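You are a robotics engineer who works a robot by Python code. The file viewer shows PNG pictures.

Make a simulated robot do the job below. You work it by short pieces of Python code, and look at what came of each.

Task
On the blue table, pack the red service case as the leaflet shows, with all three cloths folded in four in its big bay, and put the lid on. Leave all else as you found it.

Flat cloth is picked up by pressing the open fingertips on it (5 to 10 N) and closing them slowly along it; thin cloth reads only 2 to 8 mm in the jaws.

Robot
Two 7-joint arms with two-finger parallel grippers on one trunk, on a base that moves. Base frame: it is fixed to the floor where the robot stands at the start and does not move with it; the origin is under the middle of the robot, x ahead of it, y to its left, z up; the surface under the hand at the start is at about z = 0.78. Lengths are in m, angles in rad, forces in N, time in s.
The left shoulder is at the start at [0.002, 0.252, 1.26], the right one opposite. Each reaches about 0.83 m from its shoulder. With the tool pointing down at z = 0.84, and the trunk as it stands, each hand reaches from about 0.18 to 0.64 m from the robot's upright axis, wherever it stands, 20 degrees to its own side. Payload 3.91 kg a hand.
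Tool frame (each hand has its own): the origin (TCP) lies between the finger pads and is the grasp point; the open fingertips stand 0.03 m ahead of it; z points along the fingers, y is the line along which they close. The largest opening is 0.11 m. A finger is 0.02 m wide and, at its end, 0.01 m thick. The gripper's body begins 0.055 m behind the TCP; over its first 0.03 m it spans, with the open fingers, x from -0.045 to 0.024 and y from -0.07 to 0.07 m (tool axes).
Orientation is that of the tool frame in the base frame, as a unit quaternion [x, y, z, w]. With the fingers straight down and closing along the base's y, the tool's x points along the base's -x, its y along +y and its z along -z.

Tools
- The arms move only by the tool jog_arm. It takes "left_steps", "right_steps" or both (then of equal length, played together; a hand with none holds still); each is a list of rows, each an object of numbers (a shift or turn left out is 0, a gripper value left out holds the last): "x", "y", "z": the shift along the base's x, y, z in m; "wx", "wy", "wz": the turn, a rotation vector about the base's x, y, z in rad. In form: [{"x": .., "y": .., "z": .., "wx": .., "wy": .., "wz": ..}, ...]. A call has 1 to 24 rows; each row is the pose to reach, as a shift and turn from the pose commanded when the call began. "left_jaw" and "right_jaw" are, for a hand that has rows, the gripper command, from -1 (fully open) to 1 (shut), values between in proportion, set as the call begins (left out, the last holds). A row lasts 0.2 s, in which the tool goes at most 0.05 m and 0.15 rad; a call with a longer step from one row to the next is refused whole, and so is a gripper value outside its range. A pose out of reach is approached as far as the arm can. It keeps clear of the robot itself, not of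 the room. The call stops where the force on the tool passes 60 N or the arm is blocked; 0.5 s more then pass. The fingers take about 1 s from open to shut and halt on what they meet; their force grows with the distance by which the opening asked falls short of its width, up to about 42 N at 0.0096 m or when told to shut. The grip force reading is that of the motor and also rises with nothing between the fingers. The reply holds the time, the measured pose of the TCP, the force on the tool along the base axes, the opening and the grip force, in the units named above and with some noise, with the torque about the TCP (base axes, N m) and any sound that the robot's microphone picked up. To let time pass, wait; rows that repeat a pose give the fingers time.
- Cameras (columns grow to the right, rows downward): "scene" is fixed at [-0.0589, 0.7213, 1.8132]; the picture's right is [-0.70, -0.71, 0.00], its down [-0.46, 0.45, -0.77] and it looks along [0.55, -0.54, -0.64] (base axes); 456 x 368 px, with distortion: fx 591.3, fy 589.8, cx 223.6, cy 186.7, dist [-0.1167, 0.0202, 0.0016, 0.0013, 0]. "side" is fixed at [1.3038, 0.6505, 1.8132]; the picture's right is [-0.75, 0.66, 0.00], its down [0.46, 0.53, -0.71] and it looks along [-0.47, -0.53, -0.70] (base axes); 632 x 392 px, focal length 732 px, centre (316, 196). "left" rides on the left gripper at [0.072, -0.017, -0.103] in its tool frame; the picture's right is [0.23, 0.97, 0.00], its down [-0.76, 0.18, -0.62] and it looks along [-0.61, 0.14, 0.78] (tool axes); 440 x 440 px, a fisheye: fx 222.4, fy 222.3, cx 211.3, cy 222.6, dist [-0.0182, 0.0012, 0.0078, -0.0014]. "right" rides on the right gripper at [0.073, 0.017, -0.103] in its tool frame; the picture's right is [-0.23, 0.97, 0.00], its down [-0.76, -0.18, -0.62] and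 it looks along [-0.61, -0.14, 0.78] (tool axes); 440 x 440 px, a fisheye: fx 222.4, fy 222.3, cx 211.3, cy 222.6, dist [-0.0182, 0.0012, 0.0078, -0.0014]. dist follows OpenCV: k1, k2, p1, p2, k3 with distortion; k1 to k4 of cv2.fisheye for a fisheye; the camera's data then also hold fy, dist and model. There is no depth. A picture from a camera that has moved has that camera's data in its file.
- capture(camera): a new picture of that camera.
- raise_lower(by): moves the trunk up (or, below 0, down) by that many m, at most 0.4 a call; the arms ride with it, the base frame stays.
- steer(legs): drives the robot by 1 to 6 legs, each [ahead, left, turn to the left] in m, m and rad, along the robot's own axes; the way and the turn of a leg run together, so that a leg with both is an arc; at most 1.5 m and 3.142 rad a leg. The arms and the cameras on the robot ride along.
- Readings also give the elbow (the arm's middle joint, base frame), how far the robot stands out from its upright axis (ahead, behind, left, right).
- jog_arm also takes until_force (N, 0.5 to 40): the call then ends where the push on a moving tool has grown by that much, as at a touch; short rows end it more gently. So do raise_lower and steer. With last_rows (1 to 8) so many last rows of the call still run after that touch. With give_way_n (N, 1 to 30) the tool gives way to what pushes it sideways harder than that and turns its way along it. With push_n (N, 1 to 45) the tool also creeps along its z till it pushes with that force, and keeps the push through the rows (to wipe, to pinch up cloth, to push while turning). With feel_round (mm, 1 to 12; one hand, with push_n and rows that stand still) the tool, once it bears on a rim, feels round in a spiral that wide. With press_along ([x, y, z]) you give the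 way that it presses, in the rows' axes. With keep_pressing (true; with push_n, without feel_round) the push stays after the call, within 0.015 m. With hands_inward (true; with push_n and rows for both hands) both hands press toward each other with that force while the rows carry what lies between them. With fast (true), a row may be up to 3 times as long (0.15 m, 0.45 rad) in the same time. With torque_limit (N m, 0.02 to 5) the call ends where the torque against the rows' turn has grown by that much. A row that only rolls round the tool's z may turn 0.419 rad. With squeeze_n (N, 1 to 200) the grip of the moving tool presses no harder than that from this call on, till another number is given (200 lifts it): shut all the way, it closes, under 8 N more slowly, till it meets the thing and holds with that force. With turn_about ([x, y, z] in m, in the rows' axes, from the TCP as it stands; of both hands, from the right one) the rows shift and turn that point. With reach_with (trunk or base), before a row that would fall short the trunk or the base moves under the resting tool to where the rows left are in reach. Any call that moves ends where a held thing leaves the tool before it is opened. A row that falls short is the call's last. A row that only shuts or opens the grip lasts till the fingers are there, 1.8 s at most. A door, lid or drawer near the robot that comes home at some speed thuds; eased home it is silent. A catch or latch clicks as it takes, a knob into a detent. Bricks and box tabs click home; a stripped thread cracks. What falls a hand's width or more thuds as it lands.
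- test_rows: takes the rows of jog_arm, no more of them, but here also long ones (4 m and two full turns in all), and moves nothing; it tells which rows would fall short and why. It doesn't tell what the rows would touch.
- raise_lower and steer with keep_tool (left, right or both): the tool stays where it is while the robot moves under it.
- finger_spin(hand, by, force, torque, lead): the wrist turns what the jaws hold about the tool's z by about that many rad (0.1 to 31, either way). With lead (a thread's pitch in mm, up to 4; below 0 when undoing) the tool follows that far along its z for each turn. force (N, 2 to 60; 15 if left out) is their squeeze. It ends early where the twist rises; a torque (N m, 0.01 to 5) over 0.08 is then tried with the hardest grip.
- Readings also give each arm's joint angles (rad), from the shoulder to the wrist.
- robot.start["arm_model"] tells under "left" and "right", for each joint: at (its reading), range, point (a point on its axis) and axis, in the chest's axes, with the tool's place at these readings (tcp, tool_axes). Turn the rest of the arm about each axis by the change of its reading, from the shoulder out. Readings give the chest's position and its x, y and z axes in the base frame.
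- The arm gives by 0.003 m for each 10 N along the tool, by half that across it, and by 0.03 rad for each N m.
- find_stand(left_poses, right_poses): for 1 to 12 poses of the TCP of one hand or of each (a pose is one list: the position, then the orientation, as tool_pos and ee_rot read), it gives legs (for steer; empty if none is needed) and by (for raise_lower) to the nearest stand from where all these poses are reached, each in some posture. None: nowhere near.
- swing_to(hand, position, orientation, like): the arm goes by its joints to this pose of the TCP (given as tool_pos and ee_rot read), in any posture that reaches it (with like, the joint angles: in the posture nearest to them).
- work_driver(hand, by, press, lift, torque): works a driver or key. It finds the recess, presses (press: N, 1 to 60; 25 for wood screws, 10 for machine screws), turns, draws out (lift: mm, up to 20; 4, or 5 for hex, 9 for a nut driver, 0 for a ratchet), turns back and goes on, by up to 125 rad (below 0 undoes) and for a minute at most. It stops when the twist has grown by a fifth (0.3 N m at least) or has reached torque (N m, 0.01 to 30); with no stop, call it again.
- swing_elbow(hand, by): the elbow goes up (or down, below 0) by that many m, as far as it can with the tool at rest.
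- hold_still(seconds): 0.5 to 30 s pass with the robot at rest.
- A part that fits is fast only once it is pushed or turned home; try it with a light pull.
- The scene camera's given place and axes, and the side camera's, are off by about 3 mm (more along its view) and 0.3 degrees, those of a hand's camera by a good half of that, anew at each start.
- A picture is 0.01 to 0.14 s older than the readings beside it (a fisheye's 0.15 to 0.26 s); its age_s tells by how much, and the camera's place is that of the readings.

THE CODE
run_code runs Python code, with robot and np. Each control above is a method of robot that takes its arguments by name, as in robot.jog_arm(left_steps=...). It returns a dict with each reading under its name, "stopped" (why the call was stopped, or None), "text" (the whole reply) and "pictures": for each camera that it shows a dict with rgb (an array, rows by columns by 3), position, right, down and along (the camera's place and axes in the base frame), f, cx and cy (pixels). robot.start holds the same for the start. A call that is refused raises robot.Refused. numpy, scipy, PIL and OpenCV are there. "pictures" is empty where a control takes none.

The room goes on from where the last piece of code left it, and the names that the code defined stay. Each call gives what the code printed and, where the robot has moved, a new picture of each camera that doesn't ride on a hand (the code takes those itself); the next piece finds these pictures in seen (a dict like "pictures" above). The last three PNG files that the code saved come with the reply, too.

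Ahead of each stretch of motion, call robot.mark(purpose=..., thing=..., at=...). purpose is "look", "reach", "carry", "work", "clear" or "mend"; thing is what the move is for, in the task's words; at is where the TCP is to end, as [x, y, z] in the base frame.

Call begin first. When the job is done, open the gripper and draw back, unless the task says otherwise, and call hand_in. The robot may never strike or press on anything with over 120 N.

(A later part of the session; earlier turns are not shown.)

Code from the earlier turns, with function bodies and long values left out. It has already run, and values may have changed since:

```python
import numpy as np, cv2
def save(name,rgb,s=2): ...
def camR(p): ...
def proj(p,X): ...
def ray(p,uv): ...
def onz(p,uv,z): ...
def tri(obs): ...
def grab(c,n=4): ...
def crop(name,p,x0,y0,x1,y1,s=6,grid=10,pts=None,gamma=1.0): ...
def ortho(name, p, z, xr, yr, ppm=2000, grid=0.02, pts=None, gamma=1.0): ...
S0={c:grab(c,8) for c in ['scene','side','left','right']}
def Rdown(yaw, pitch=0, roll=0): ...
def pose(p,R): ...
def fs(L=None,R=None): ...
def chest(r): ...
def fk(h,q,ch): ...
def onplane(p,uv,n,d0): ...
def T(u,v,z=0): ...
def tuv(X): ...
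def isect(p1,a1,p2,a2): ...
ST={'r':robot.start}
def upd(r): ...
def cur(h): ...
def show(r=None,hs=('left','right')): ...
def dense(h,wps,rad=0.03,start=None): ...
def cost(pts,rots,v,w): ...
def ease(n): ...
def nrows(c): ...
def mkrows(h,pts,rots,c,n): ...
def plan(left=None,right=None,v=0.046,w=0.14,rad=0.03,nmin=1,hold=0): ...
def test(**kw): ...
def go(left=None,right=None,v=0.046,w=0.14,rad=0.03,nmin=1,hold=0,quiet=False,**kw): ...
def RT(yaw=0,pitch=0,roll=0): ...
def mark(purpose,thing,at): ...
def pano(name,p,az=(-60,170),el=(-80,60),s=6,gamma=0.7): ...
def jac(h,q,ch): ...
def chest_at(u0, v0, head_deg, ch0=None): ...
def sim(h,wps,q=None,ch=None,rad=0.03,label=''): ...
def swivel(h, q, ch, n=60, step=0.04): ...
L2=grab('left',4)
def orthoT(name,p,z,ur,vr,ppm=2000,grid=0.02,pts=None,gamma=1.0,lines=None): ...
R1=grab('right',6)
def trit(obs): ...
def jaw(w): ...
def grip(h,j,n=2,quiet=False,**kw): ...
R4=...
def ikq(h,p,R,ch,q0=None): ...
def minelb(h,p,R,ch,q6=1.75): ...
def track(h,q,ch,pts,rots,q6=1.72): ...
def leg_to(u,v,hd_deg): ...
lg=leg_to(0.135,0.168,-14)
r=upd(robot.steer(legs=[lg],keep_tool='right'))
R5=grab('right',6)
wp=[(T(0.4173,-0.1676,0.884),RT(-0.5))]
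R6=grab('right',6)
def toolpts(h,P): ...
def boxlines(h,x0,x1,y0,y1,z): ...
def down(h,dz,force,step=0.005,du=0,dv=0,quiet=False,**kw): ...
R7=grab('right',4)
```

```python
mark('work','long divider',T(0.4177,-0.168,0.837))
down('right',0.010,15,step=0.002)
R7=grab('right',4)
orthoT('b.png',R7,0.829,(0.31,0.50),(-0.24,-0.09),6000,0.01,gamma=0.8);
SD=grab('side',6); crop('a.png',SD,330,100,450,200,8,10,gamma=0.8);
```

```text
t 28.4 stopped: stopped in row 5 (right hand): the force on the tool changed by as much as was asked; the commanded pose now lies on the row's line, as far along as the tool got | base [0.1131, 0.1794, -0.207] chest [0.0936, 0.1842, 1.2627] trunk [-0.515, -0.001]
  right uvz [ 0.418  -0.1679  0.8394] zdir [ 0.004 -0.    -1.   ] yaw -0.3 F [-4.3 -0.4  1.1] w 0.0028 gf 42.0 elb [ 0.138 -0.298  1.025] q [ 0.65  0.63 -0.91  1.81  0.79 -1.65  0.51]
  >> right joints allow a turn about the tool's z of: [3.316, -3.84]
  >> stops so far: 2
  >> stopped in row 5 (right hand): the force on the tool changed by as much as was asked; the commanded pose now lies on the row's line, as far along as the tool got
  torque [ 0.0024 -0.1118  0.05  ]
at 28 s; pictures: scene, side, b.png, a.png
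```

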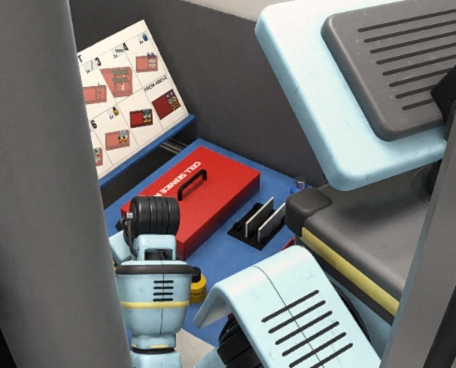

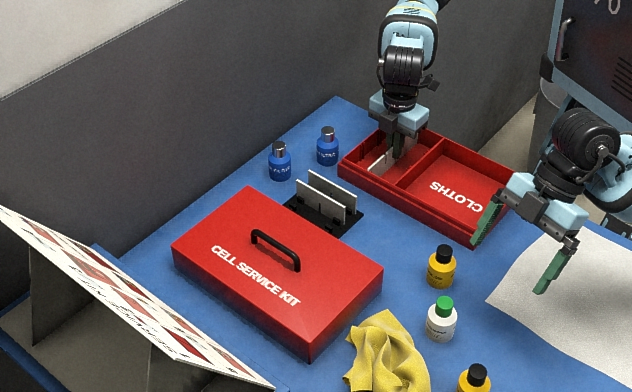

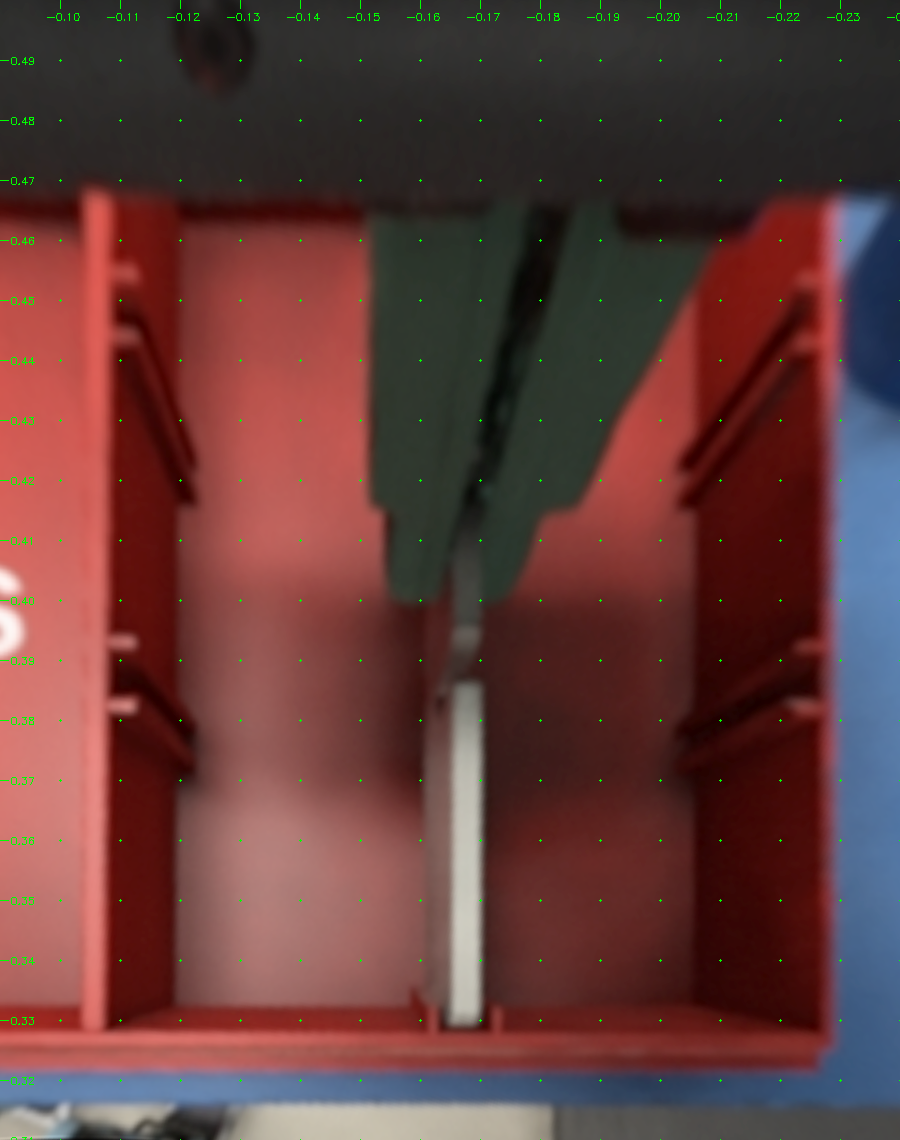

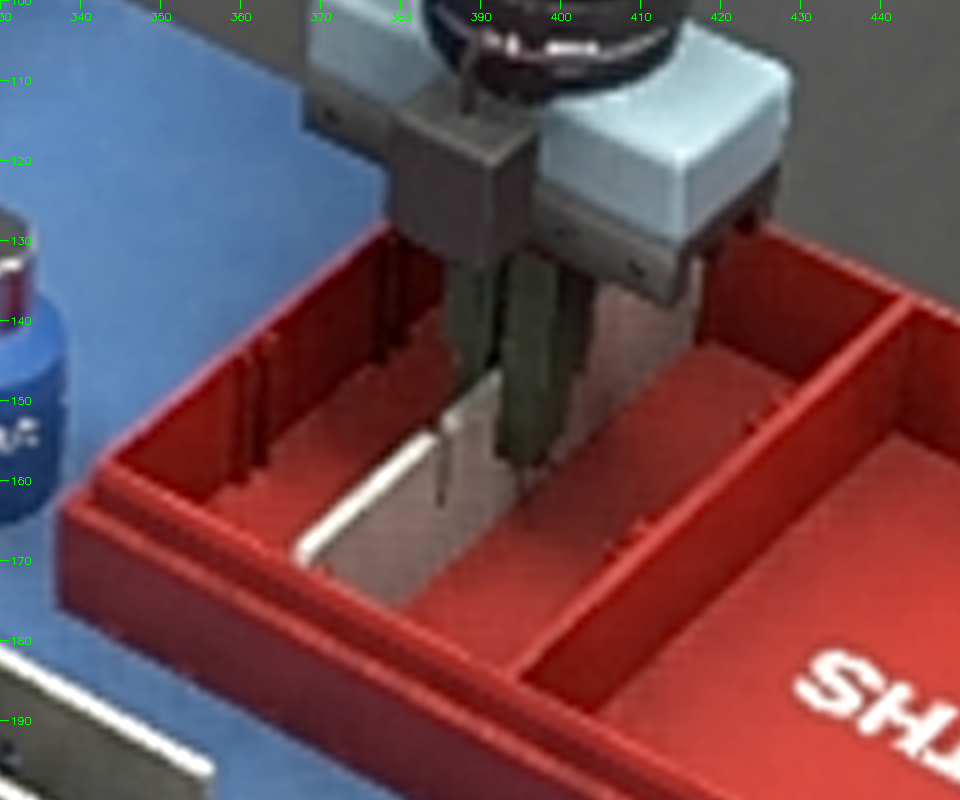

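```python
def go(left=None,right=None,v=0.046,w=0.14,rad=0.03,nmin=1,hold=0,lead=0,quiet=False,**kw):
    pl=plan(left,right,v,w,rad,nmin,hold)
    for k in pl: pl[k]=[{} for i in range(lead)]+pl[k]
    r=upd(robot.jog_arm(**pl,**kw))
    if not quiet: show(r,[h for h in('left','right') if h+'_steps' in pl])
    return r
p0,Rr=cur('right')
mark('clear','long divider',p0+[0,0,0.045])
grip('right',jaw(0.02),1,quiet=True)
p0,Rr=cur('right')
wp=[(p0+[0,0,0.05],Rr),(T(0.575,-0.1727,0.892),RT(-88)),(T(0.5855,-0.1727,0.876),RT(-90.2))]
sim('right',wp)
if test(right=wp,rad=0.02):
    mark('reach','first short divider',T(0.5855,-0.1727,0.839))
    go(right=wp,rad=0.02)
    R8=grab('right',6)
    orthoT('b.png',R8,0.834,(0.40,0.68),(-0.28,-0.08),4500,0.01,gamma=0.8);
```

```text
right elb v[-0.313,-0.220] u[0.14,0.28] zmin 1.03 end [ 0.28  -0.22   1.065] err 0.0000 minmargin j6 0.29 q [ 0.99  0.23 -0.85  1.1   0.74 -1.65  1.79]
14 rows: every row is in reach
t 33.8 stopped: None | base [0.1131, 0.1794, -0.207] chest [0.0941, 0.1842, 1.2628] trunk [-0.515, 0.0]
  right uvz [ 0.5853 -0.1719  0.8748] zdir [ 0.003 -0.    -1.   ] yaw -90.3 F [-0.1 -0.2  0. ] w 0.0198 gf 0.0 elb [ 0.278 -0.189  1.043] q [ 0.9   0.13 -0.61  1.1   0.5  -1.72  1.68]
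  >> right joints allow a turn about the tool's z of: [1.745, -4.887]
  >> stops so far: 2
at 34 s; pictures: scene, side, b.png
```

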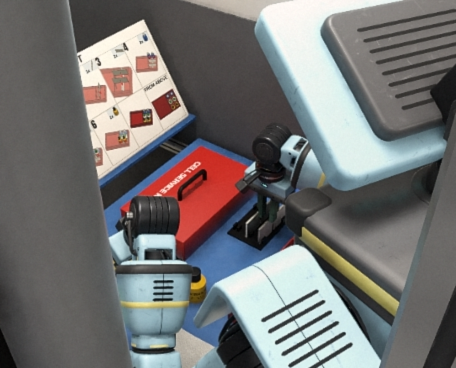

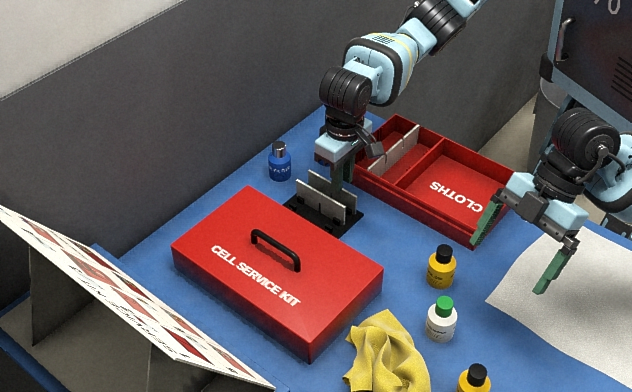

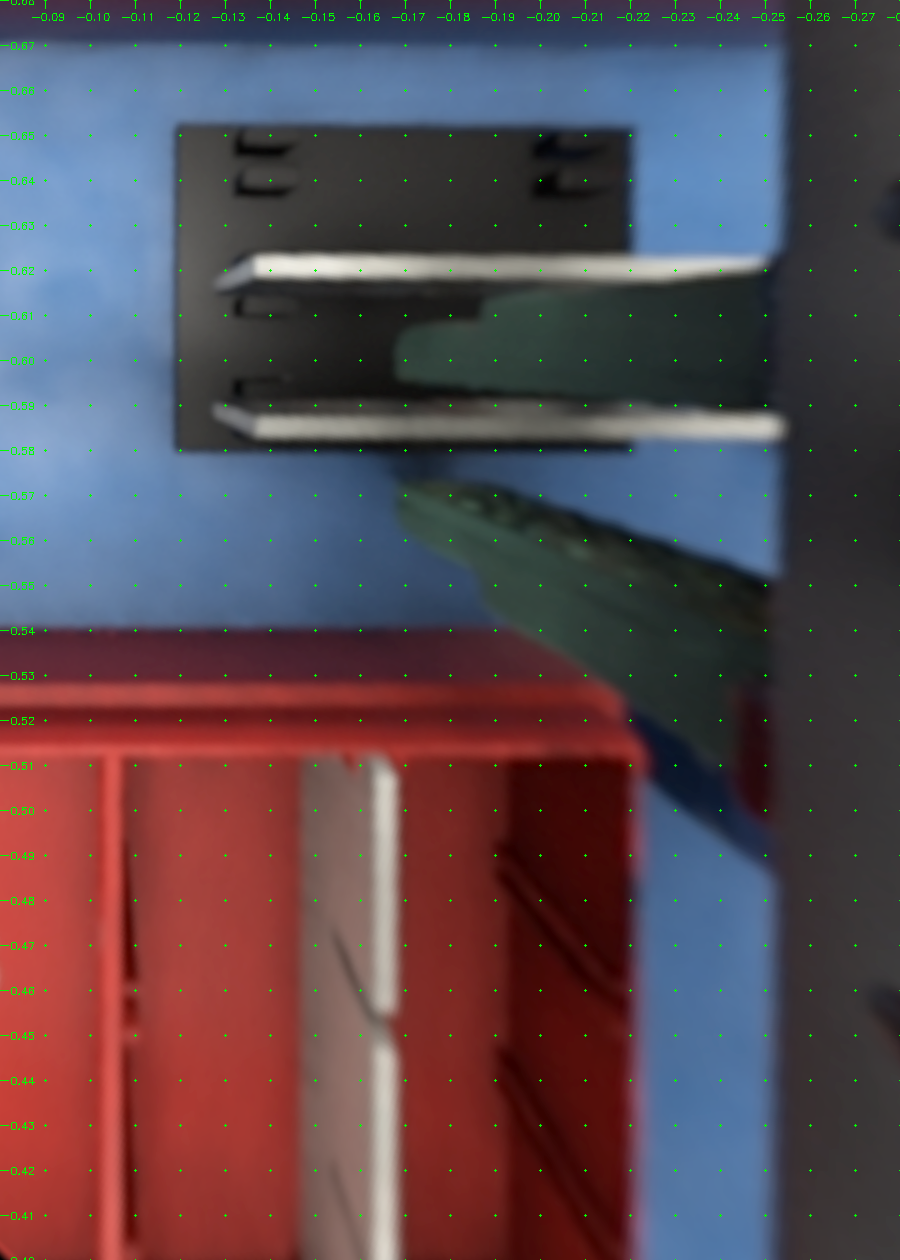

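```python
go(right=[(T(0.5848,-0.1735,0.839),RT(-90.1))],v=0.02)
grip('right',1.0,1)
R9=grab('right',4); G9=cur('right')
orthoT('a.png',R9,0.834,(0.55,0.64),(-0.25,-0.10),7000,0.01,gamma=0.8);
p0,Rr=cur('right')
wp=[(p0+[0,0,0.066],Rr),(T(0.40,-0.147,0.902),RT(-90.4)),(T(0.3877,-0.146,0.892),RT(-90.4))]
sim('right',wp)
if test(right=wp,rad=0.015):
    mark('carry','first short divider',T(0.3877,-0.146,0.839))
    go(right=wp,rad=0.015,v=0.035)
    R10=grab('right',6)
    orthoT('b.png',R10,0.830,(0.32,0.47),(-0.24,-0.08),7000,0.01,gamma=0.8);
```

```text
t 34.7 stopped: None | base [0.1131, 0.1794, -0.207] chest [0.0944, 0.1842, 1.2626] trunk [-0.515, 0.0]
  right uvz [ 0.585  -0.1736  0.8391] zdir [ 0.002  0.001 -1.   ] yaw -90.2 F [ 0.2 -0.   0.2] w 0.0198 gf 0.0 elb [ 0.276 -0.186  1.04 ] q [ 0.89  0.12 -0.64  1.01  0.51 -1.62  1.66]
  >> right joints allow a turn about the tool's z of: [1.745, -4.887]
  >> stops so far: 2
t 35.2 stopped: None | base [0.1131, 0.1794, -0.207] chest [0.0944, 0.1841, 1.2626] trunk [-0.515, 0.0]
  right uvz [ 0.5852 -0.1737  0.8391] zdir [-0.004  0.007 -1.   ] yaw -90.2 F [-0.1  0.   0.1] w 0.0028 gf 42.0 elb [ 0.277 -0.185  1.041] q [ 0.9   0.12 -0.64  1.    0.52 -1.62  1.66]
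  >> right joints allow a turn about the tool's z of: [1.745, -4.887]
  >> stops so far: 2
 right elb v[-0.329,-0.185] u[0.14,0.28] zmin 1.04 end [ 0.14  -0.329  1.061] err 0.0001 minmargin j6 0.29 q [ 0.78  0.74 -1.05  2.04  0.93 -1.7   2.29]
8 rows: every row is in reach
t 37.5 stopped: None | base [0.1131, 0.1794, -0.207] chest [0.0943, 0.1841, 1.2626] trunk [-0.515, 0.0]
  right uvz [ 0.3875 -0.1454  0.8924] zdir [-0.    -0.003 -1.   ] yaw -90.3 F [ 0.3 -0.   0. ] w 0.0028 gf 41.9 elb [ 0.13  -0.308  1.033] q [ 0.65  0.67 -0.89  2.04  0.85 -1.8   2.22]
  >> right joints allow a turn about the tool's z of: [1.047, -5.585]
  >> stops so far: 2
at 37 s; pictures: scene, side, a.png, b.png
```

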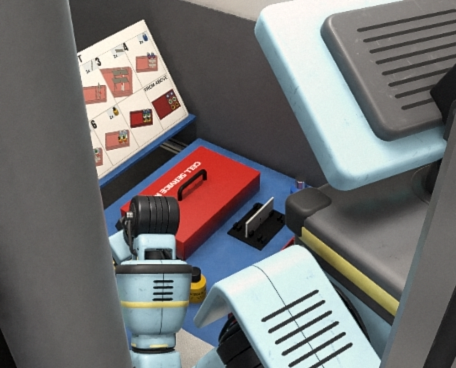

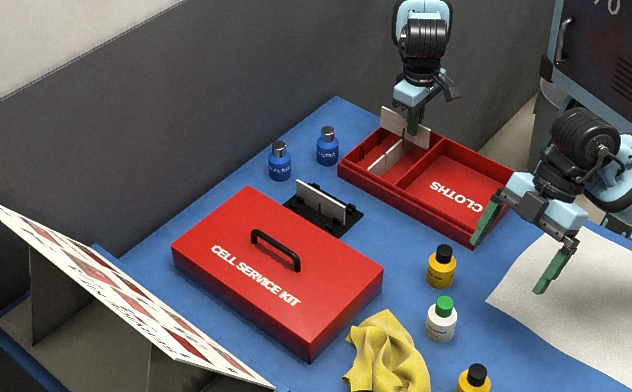

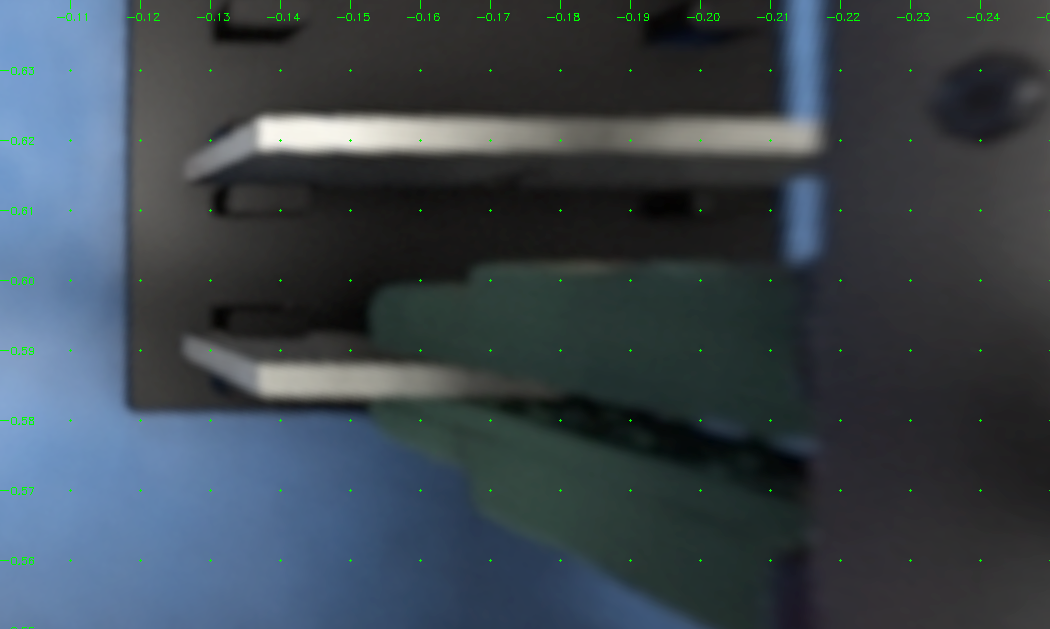

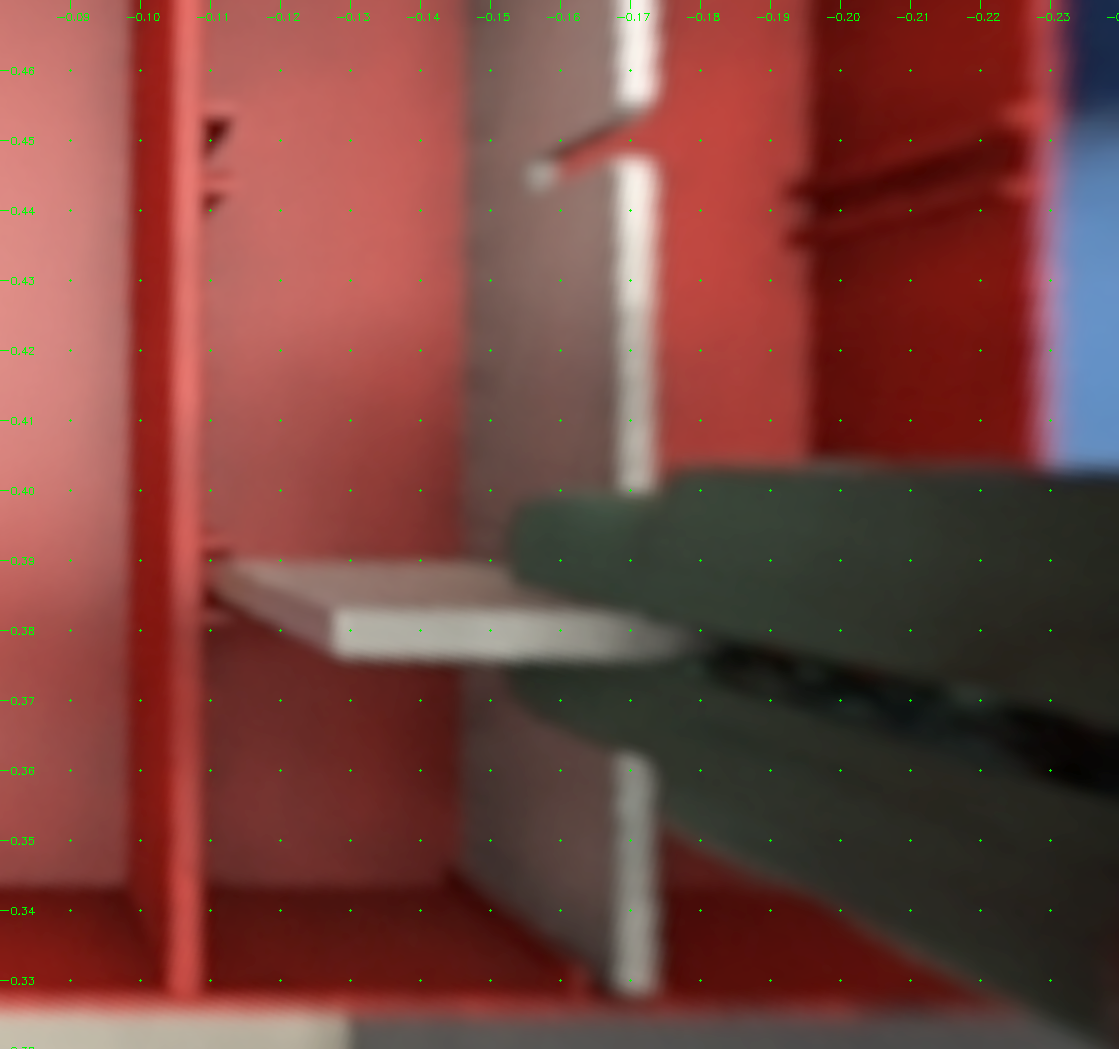

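```python
mark('work','first short divider',T(0.387,-0.146,0.839))
down('right',0.062,10,du=-0.0007,dv=-0.0006,step=0.005)
R11=grab('right',4)
orthoT('b.png',R11,0.830,(0.32,0.47),(-0.22,-0.08),7000,0.01,gamma=0.8);
SD=grab('side',6); crop('a.png',SD,330,100,450,200,8,10,gamma=0.8);
```

```text
t 40.7 stopped: stopped in row 13 (right hand): the force on the tool changed by as much as was asked; the commanded pose now lies on the row's line, as far along as the tool got | base [0.1131, 0.1794, -0.207] chest [0.0942, 0.1841, 1.2625] trunk [-0.515, 0.0]
  right uvz [ 0.3869 -0.1459  0.8394] zdir [-0.003 -0.003 -1.   ] yaw -90.3 F [-1.3 -0.3  1.6] w 0.0028 gf 42.3 elb [ 0.119 -0.298  1.02 ] q [ 0.59  0.65 -0.92  1.93  0.76 -1.68  2.16]
  >> right joints allow a turn about the tool's z of: [1.571, -5.585]
  >> stops so far: 2
  >> stopped in row 13 (right hand): the force on the tool changed by as much as was asked; the commanded pose now lies on the row's line, as far along as the tool got
  torque [0.1165 0.032  0.03  ]
at 41 s; pictures: scene, side, b.png, a.png
```

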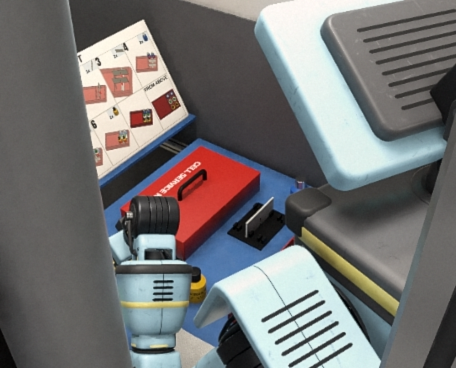

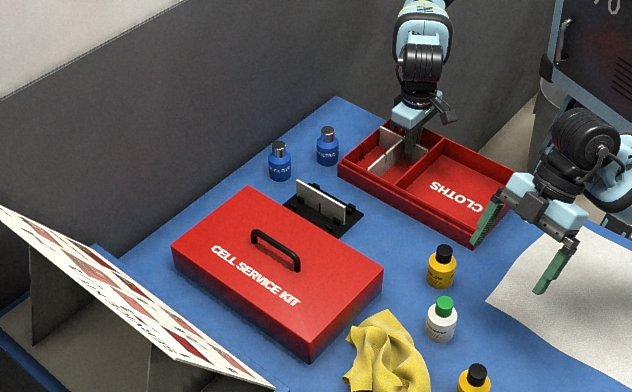

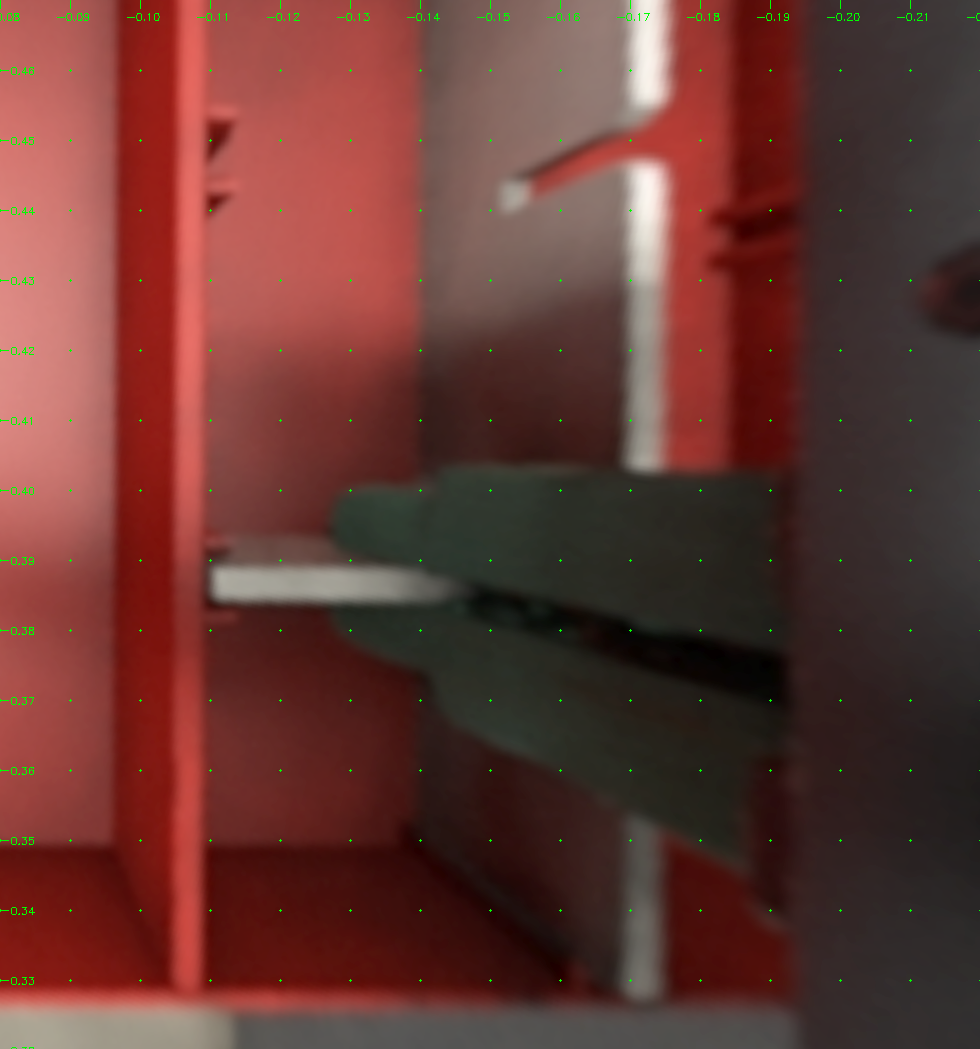

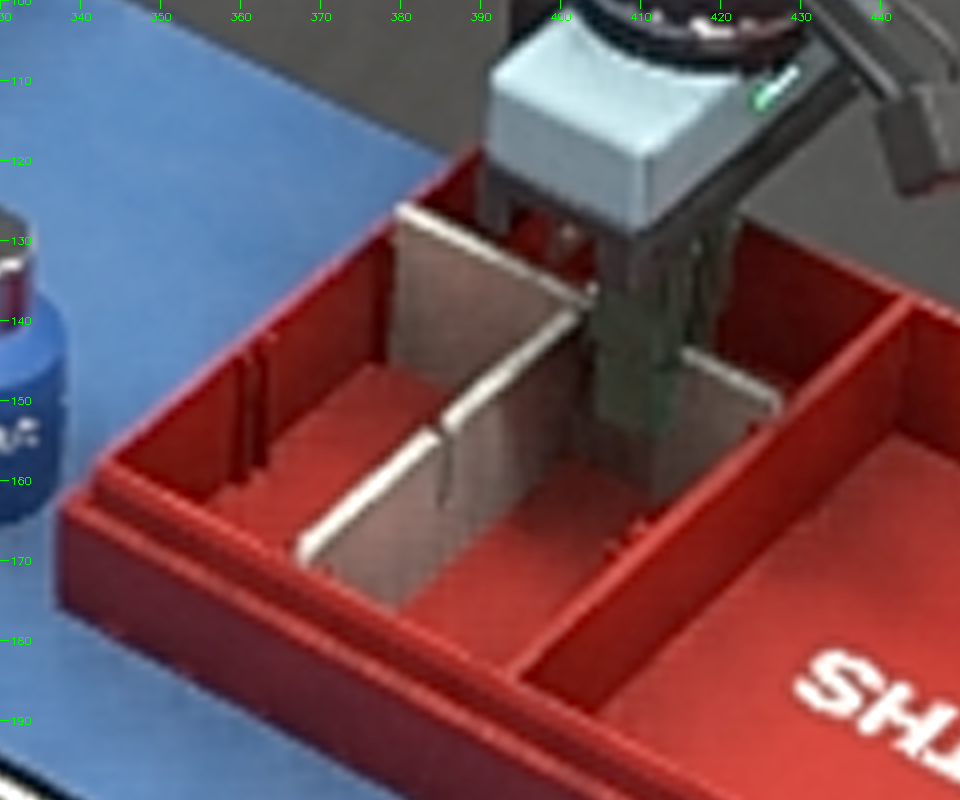

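```python
p0,Rr=cur('right')
mark('clear','first short divider',p0+[0,0,0.045])
grip('right',jaw(0.02),1,quiet=True)
p0,Rr=cur('right')
g=T(0.6203,-0.1735,0.839)
wp=[(p0+[0,0,0.048],Rr),(g+[0,0,0.048],RT(-90.1)),(g,)]
sim('right',wp)
if test(right=wp,rad=0.012):
    mark('reach','second short divider',g)
    go(right=wp,rad=0.012,v=0.03)
    grip('right',1.0,1)
    R12=grab('right',4); G12=cur('right')
    orthoT('a.png',R12,0.834,(0.58,0.66),(-0.25,-0.10),7000,0.01,gamma=0.8);
    p0,Rr=cur('right')
    wp=[(p0+[0,0,0.064],Rr),(T(0.46,-0.147,0.901),RT(-90.4)),(T(0.4484,-0.146,0.892),RT(-90.4))]
    sim('right',wp)
    if ST['r']['right_gripper_width']>0.002 and test(right=wp,rad=0.015):
        mark('carry','second short divider',T(0.4484,-0.146,0.839))
        go(right=wp,rad=0.015,v=0.035)
        R13=grab('right',6)
        orthoT('b.png',R13,0.830,(0.37,0.52),(-0.24,-0.08),7000,0.01,gamma=0.8);
```

```text
right elb v[-0.318,-0.189] u[0.12,0.32] zmin 1.02 end [ 0.32  -0.189  1.097] err 0.0000 minmargin j6 0.29 q [ 1.13  0.11 -1.05  0.7   0.89 -1.41  1.7 ]
9 rows: every row is in reach
t 44.3 stopped: None | base [0.1131, 0.1794, -0.207] chest [0.0948, 0.1839, 1.2626] trunk [-0.515, 0.0]
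  right uvz [ 0.6198 -0.1734  0.8394] zdir [ 0.004 -0.002 -1.   ] yaw -90.3 F [ 0.2 -0.3 -0.1] w 0.0198 gf 0.1 elb [ 0.316 -0.185  1.088] q [ 1.09  0.09 -0.92  0.72  0.77 -1.45  1.68]
  >> right joints allow a turn about the tool's z of: [1.396, -4.712]
  >> stops so far: 2
t 44.8 stopped: None | base [0.1131, 0.1794, -0.207] chest [0.0947, 0.1838, 1.2626] trunk [-0.515, 0.0]
  right uvz [ 0.6197 -0.1737  0.8393] zdir [ 0.004 -0.002 -1.   ] yaw -90.3 F [ 0.1 -0.3 -0.1] w 0.0028 gf 42.2 elb [ 0.316 -0.185  1.088] q [ 1.09  0.09 -0.92  0.72  0.77 -1.45  1.68]
  >> right joints allow a turn about the tool's z of: [1.396, -4.712]
  >> stops so far: 2
 right elb v[-0.306,-0.185] u[0.19,0.32] zmin 1.06 end [ 0.185 -0.306  1.058] err 0.0000 minmargin j6 0.29 q [ 0.87  0.6  -1.04  1.82  0.93 -1.71  2.2 ]
7 rows: every row is in reach
t 47.2 stopped: None | base [0.1131, 0.1794, -0.207] chest [0.0939, 0.1839, 1.2631] trunk [-0.515, 0.0]
  right uvz [ 0.4486 -0.1464  0.8925] zdir [ 0.002  0.004 -1.   ] yaw -90.3 F [-0.2 -0.3  0.1] w 0.0028 gf 42.5 elb [ 0.176 -0.285  1.033] q [ 0.75  0.54 -0.88  1.82  0.84 -1.8   2.12]
  >> right joints allow a turn about the tool's z of: [1.047, -5.411]
  >> stops so far: 2
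at 47 s; pictures: scene, side, a.png, b.png
```

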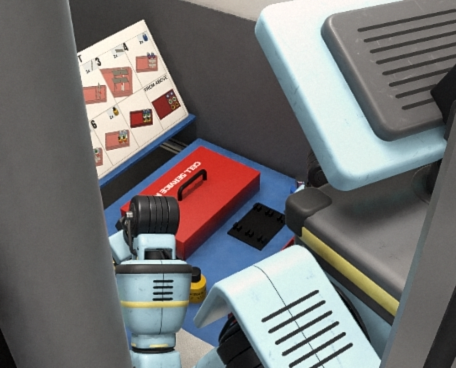

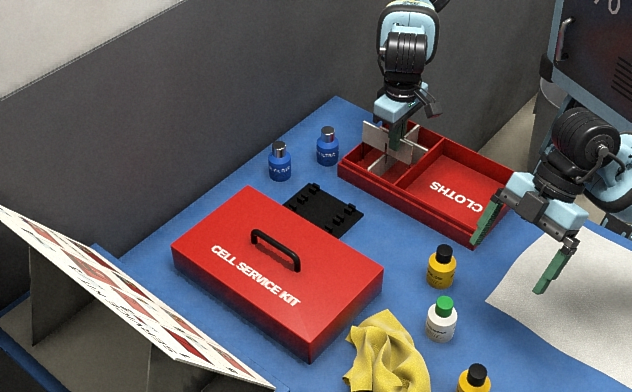

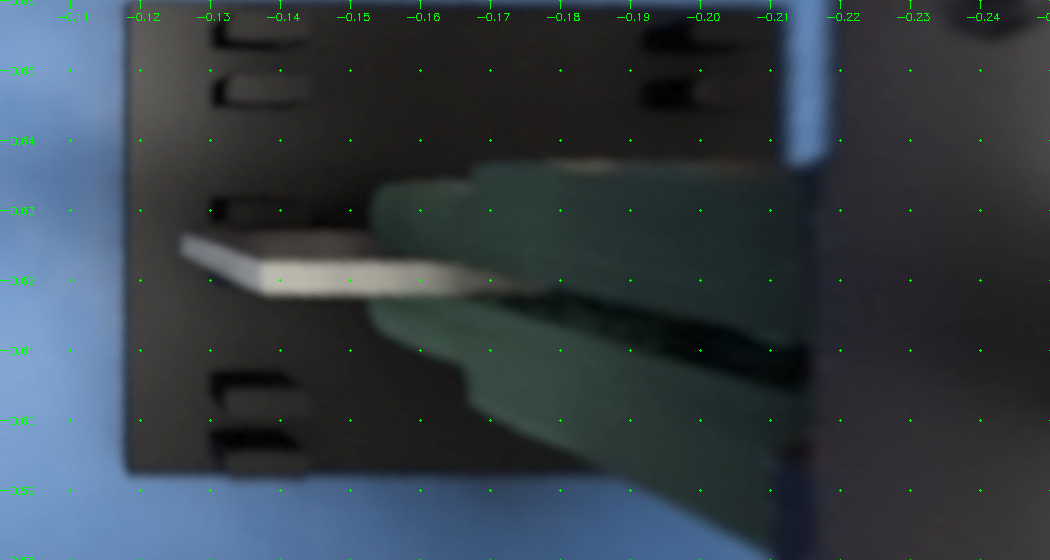

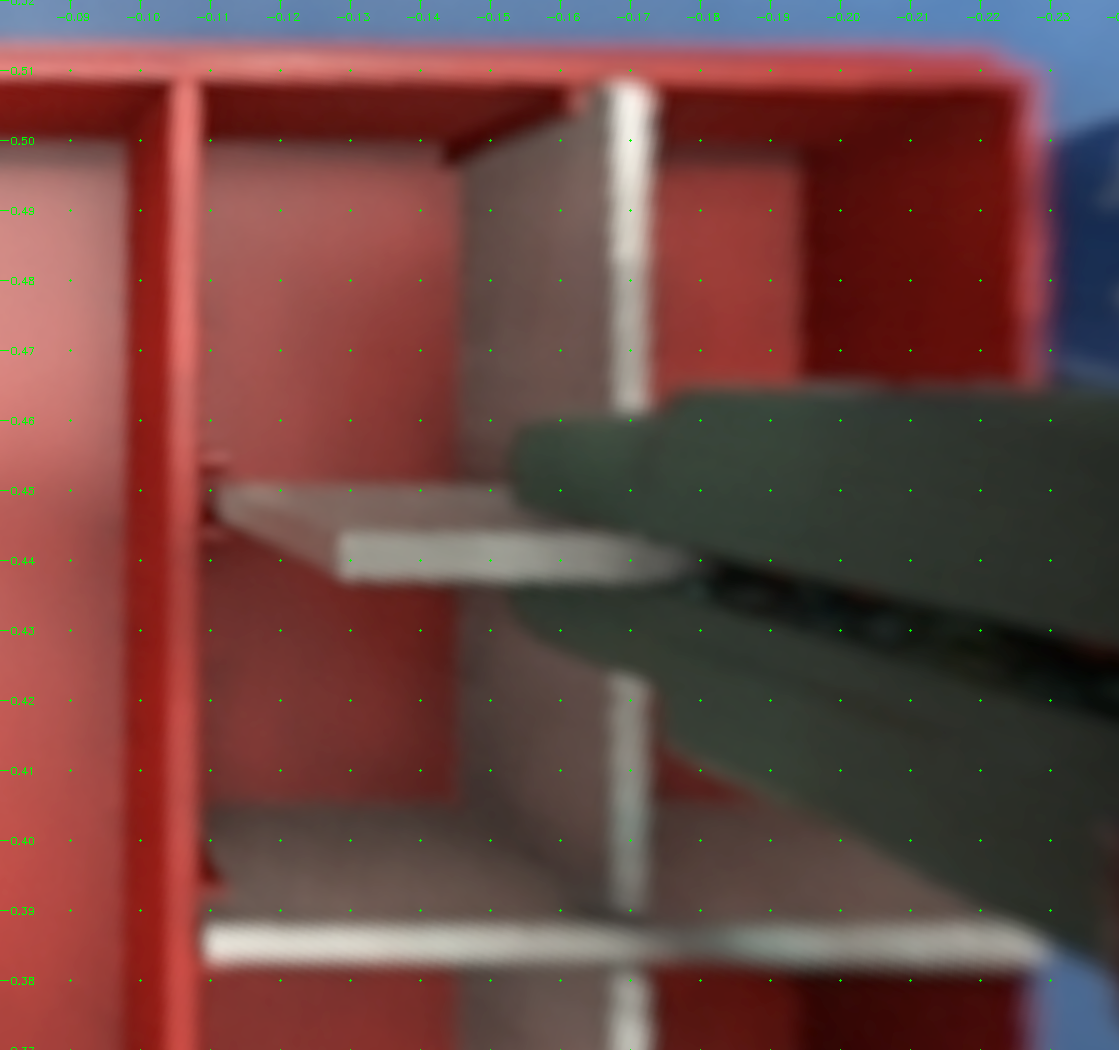

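```python
mark('work','second short divider',T(0.448,-0.1465,0.839))
down('right',0.062,10,du=-0.0005,dv=-0.0002,step=0.005)
R14=grab('right',4)
SD=grab('side',8); crop('a.png',SD,255,110,450,200,7,10,gamma=0.8);
crop('b.png',R1,30,130,130,230,9,10,gamma=0.8);
crop('c.png',L2,60,20,440,200,3.5,20,gamma=0.8);
```

```text
t 50.5 stopped: stopped in row 13 (right hand): the force on the tool changed by as much as was asked; the commanded pose now lies on the row's line, as far along as the tool got | base [0.1131, 0.1794, -0.207] chest [0.0937, 0.1838, 1.263] trunk [-0.515, -0.001]
  right uvz [ 0.449  -0.1458  0.8401] zdir [ 0.004 -0.005 -1.   ] yaw -90.3 F [-0.5  0.2 -0.4] w 0.0028 gf 41.5 elb [ 0.168 -0.274  1.018] q [ 0.7   0.52 -0.92  1.71  0.75 -1.68  2.07]
  >> right joints allow a turn about the tool's z of: [1.571, -5.411]
  >> stops so far: 2
  >> stopped in row 13 (right hand): the force on the tool changed by as much as was asked; the commanded pose now lies on the row's line, as far along as the tool got
  torque [-0.0395  0.0063  0.01  ]
at 50 s; pictures: scene, side, a.png, b.png, c.png
```

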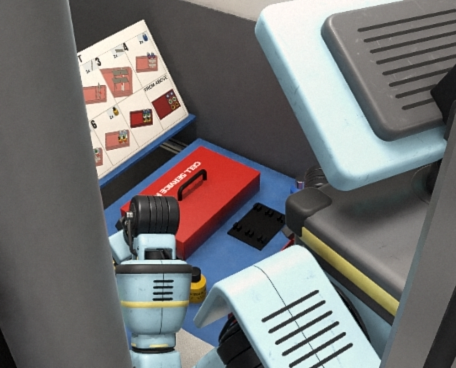

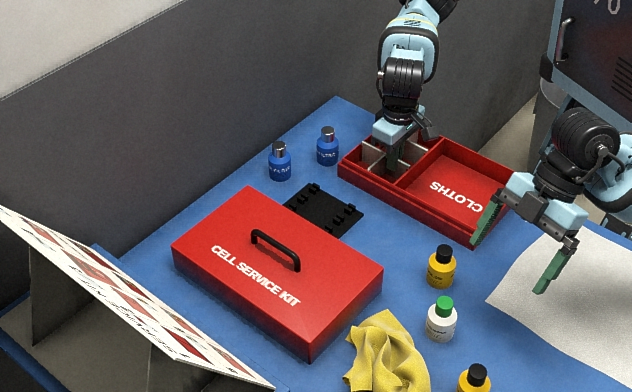

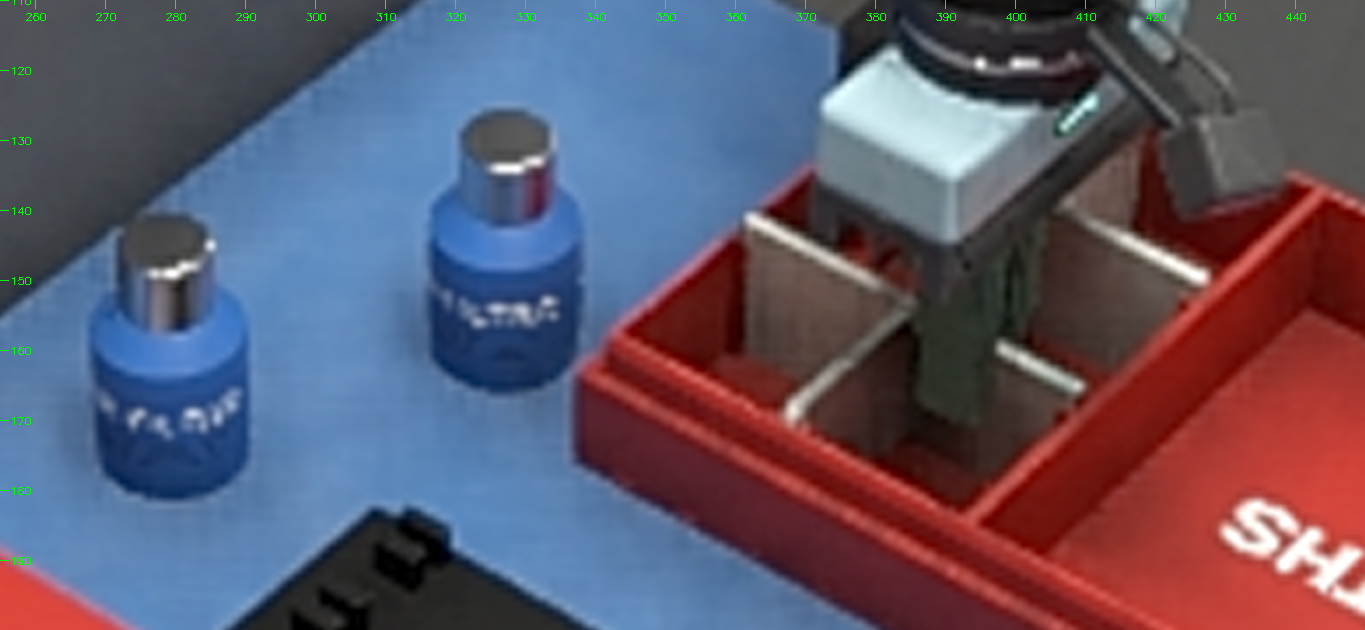

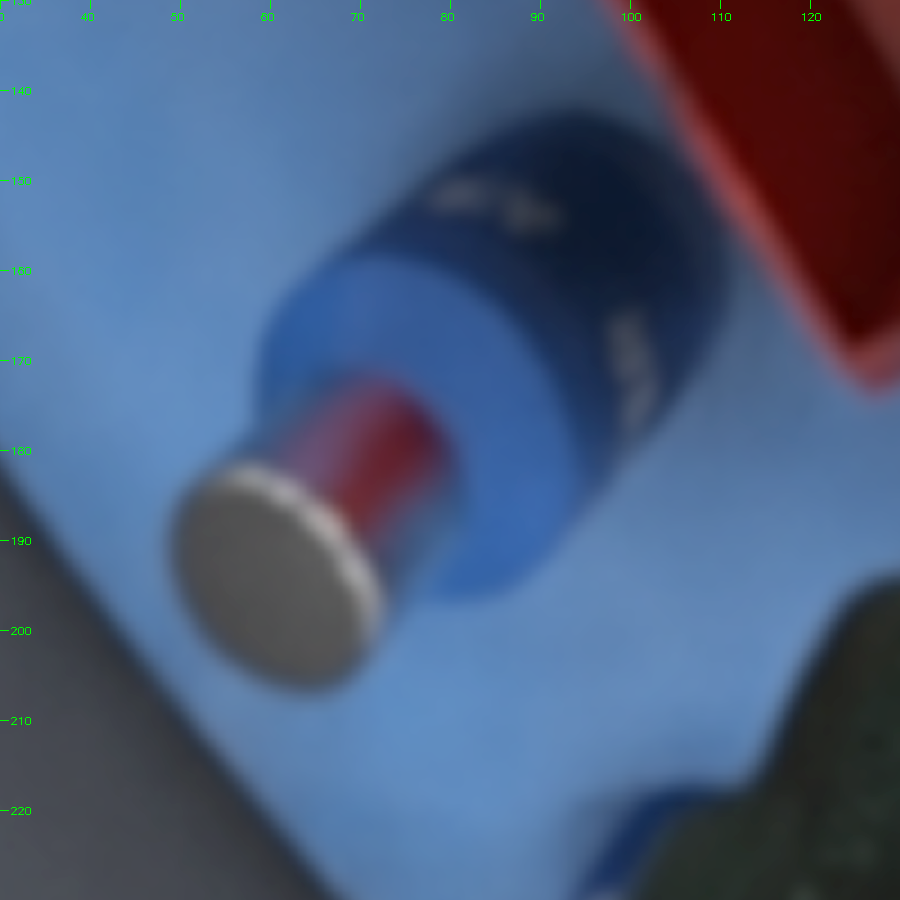

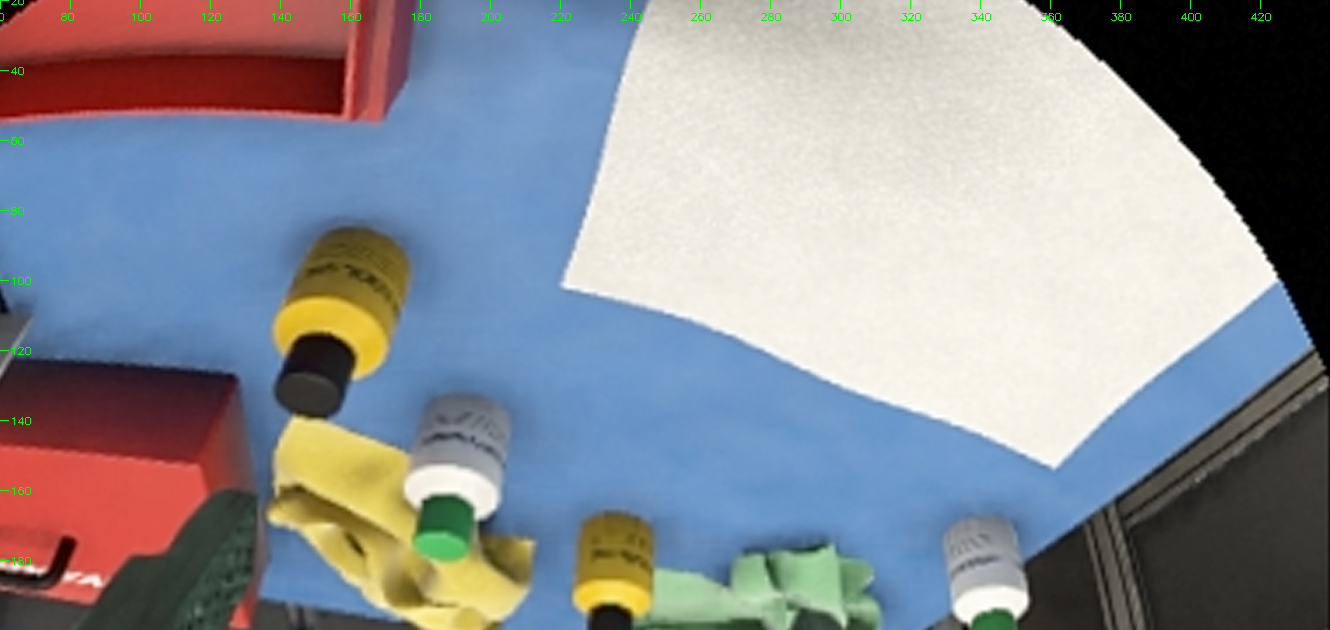

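```python
print('blue1',trit([(R1,(60.5,194.5)),(R4,(121.3,251.5))]),trit([(R1,(60.5,194.5)),(R4,(121.3,251.5)),(SD,(327.3,130))]))
for z in (0.858,0.861,0.864):
    print(z,'side blue1',tuv(onz(SD,[(327.3,130),(278.3,144.7),(444.3,249),(444.5,301.7),(477,370.5)],z)).round(4).tolist())
    print('   R1',tuv(onz(R1,[(60.5,194.5)],z)),'L2',tuv(onz(L2,[(149,131.5),(186.3,175.5)],z)).round(4).tolist(),'S0L',tuv(onz(S0['left'],[(158,224.5),(344,258)],z)).round(4).tolist())
L3=grab('left',6)
crop('a.png',L3,0,0,440,300,3,20,gamma=0.9);
orthoT('b.png',L3,0.861,(0.55,0.85),(0.0,0.5),2600,0.02,gamma=0.9);
orthoT('c.png',R1,0.861,(0.44,0.53),(-0.32,-0.21),7000,0.01,gamma=0.8);
```

```text
blue1 (array([ 0.4894, -0.2817,  0.8582]), [array([ 0.1, -0.1]), array([-0.1,  0.1])]) (array([ 0.488 , -0.2801,  0.861 ]), [array([-1.2, -0.3]), array([-0.3,  0.9]), array([0.2, 0.8])])
0.858 side blue1 [[0.4836, -0.2842, 0.858], [0.5818, -0.3307, 0.858], [0.605, 0.0745, 0.858], [0.701, 0.136, 0.858], [0.7786, 0.2426, 0.858]]
   R1 [[ 0.4894 -0.2822  0.858 ]] L2 [[0.6066, 0.0715, 0.858], [0.7017, 0.1307, 0.858]] S0L [[0.599, 0.0743, 0.858], [0.6649, 0.4384, 0.858]]
0.861 side blue1 [[0.4864, -0.2819, 0.861], [0.5843, -0.3283, 0.861], [0.6075, 0.0756, 0.861], [0.7032, 0.137, 0.861], [0.7805, 0.2432, 0.861]]
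   R1 [[ 0.489 -0.279  0.861]] L2 [[0.6031, 0.0724, 0.861], [0.6967, 0.1308, 0.861]] S0L [[0.5965, 0.075, 0.861], [0.6617, 0.4351, 0.861]]
0.864 side blue1 [[0.4893, -0.2797, 0.864], [0.5868, -0.3259, 0.864], [0.61, 0.0768, 0.864], [0.7053, 0.1379, 0.864], [0.7824, 0.2438, 0.864]]
   R1 [[ 0.4885 -0.2758  0.864 ]] L2 [[0.5996, 0.0734, 0.864], [0.6918, 0.1308, 0.864]] S0L [[0.5941, 0.0758, 0.864], [0.6585, 0.4318, 0.864]]
at 50 s; pictures: a.png, b.png, c.png
```

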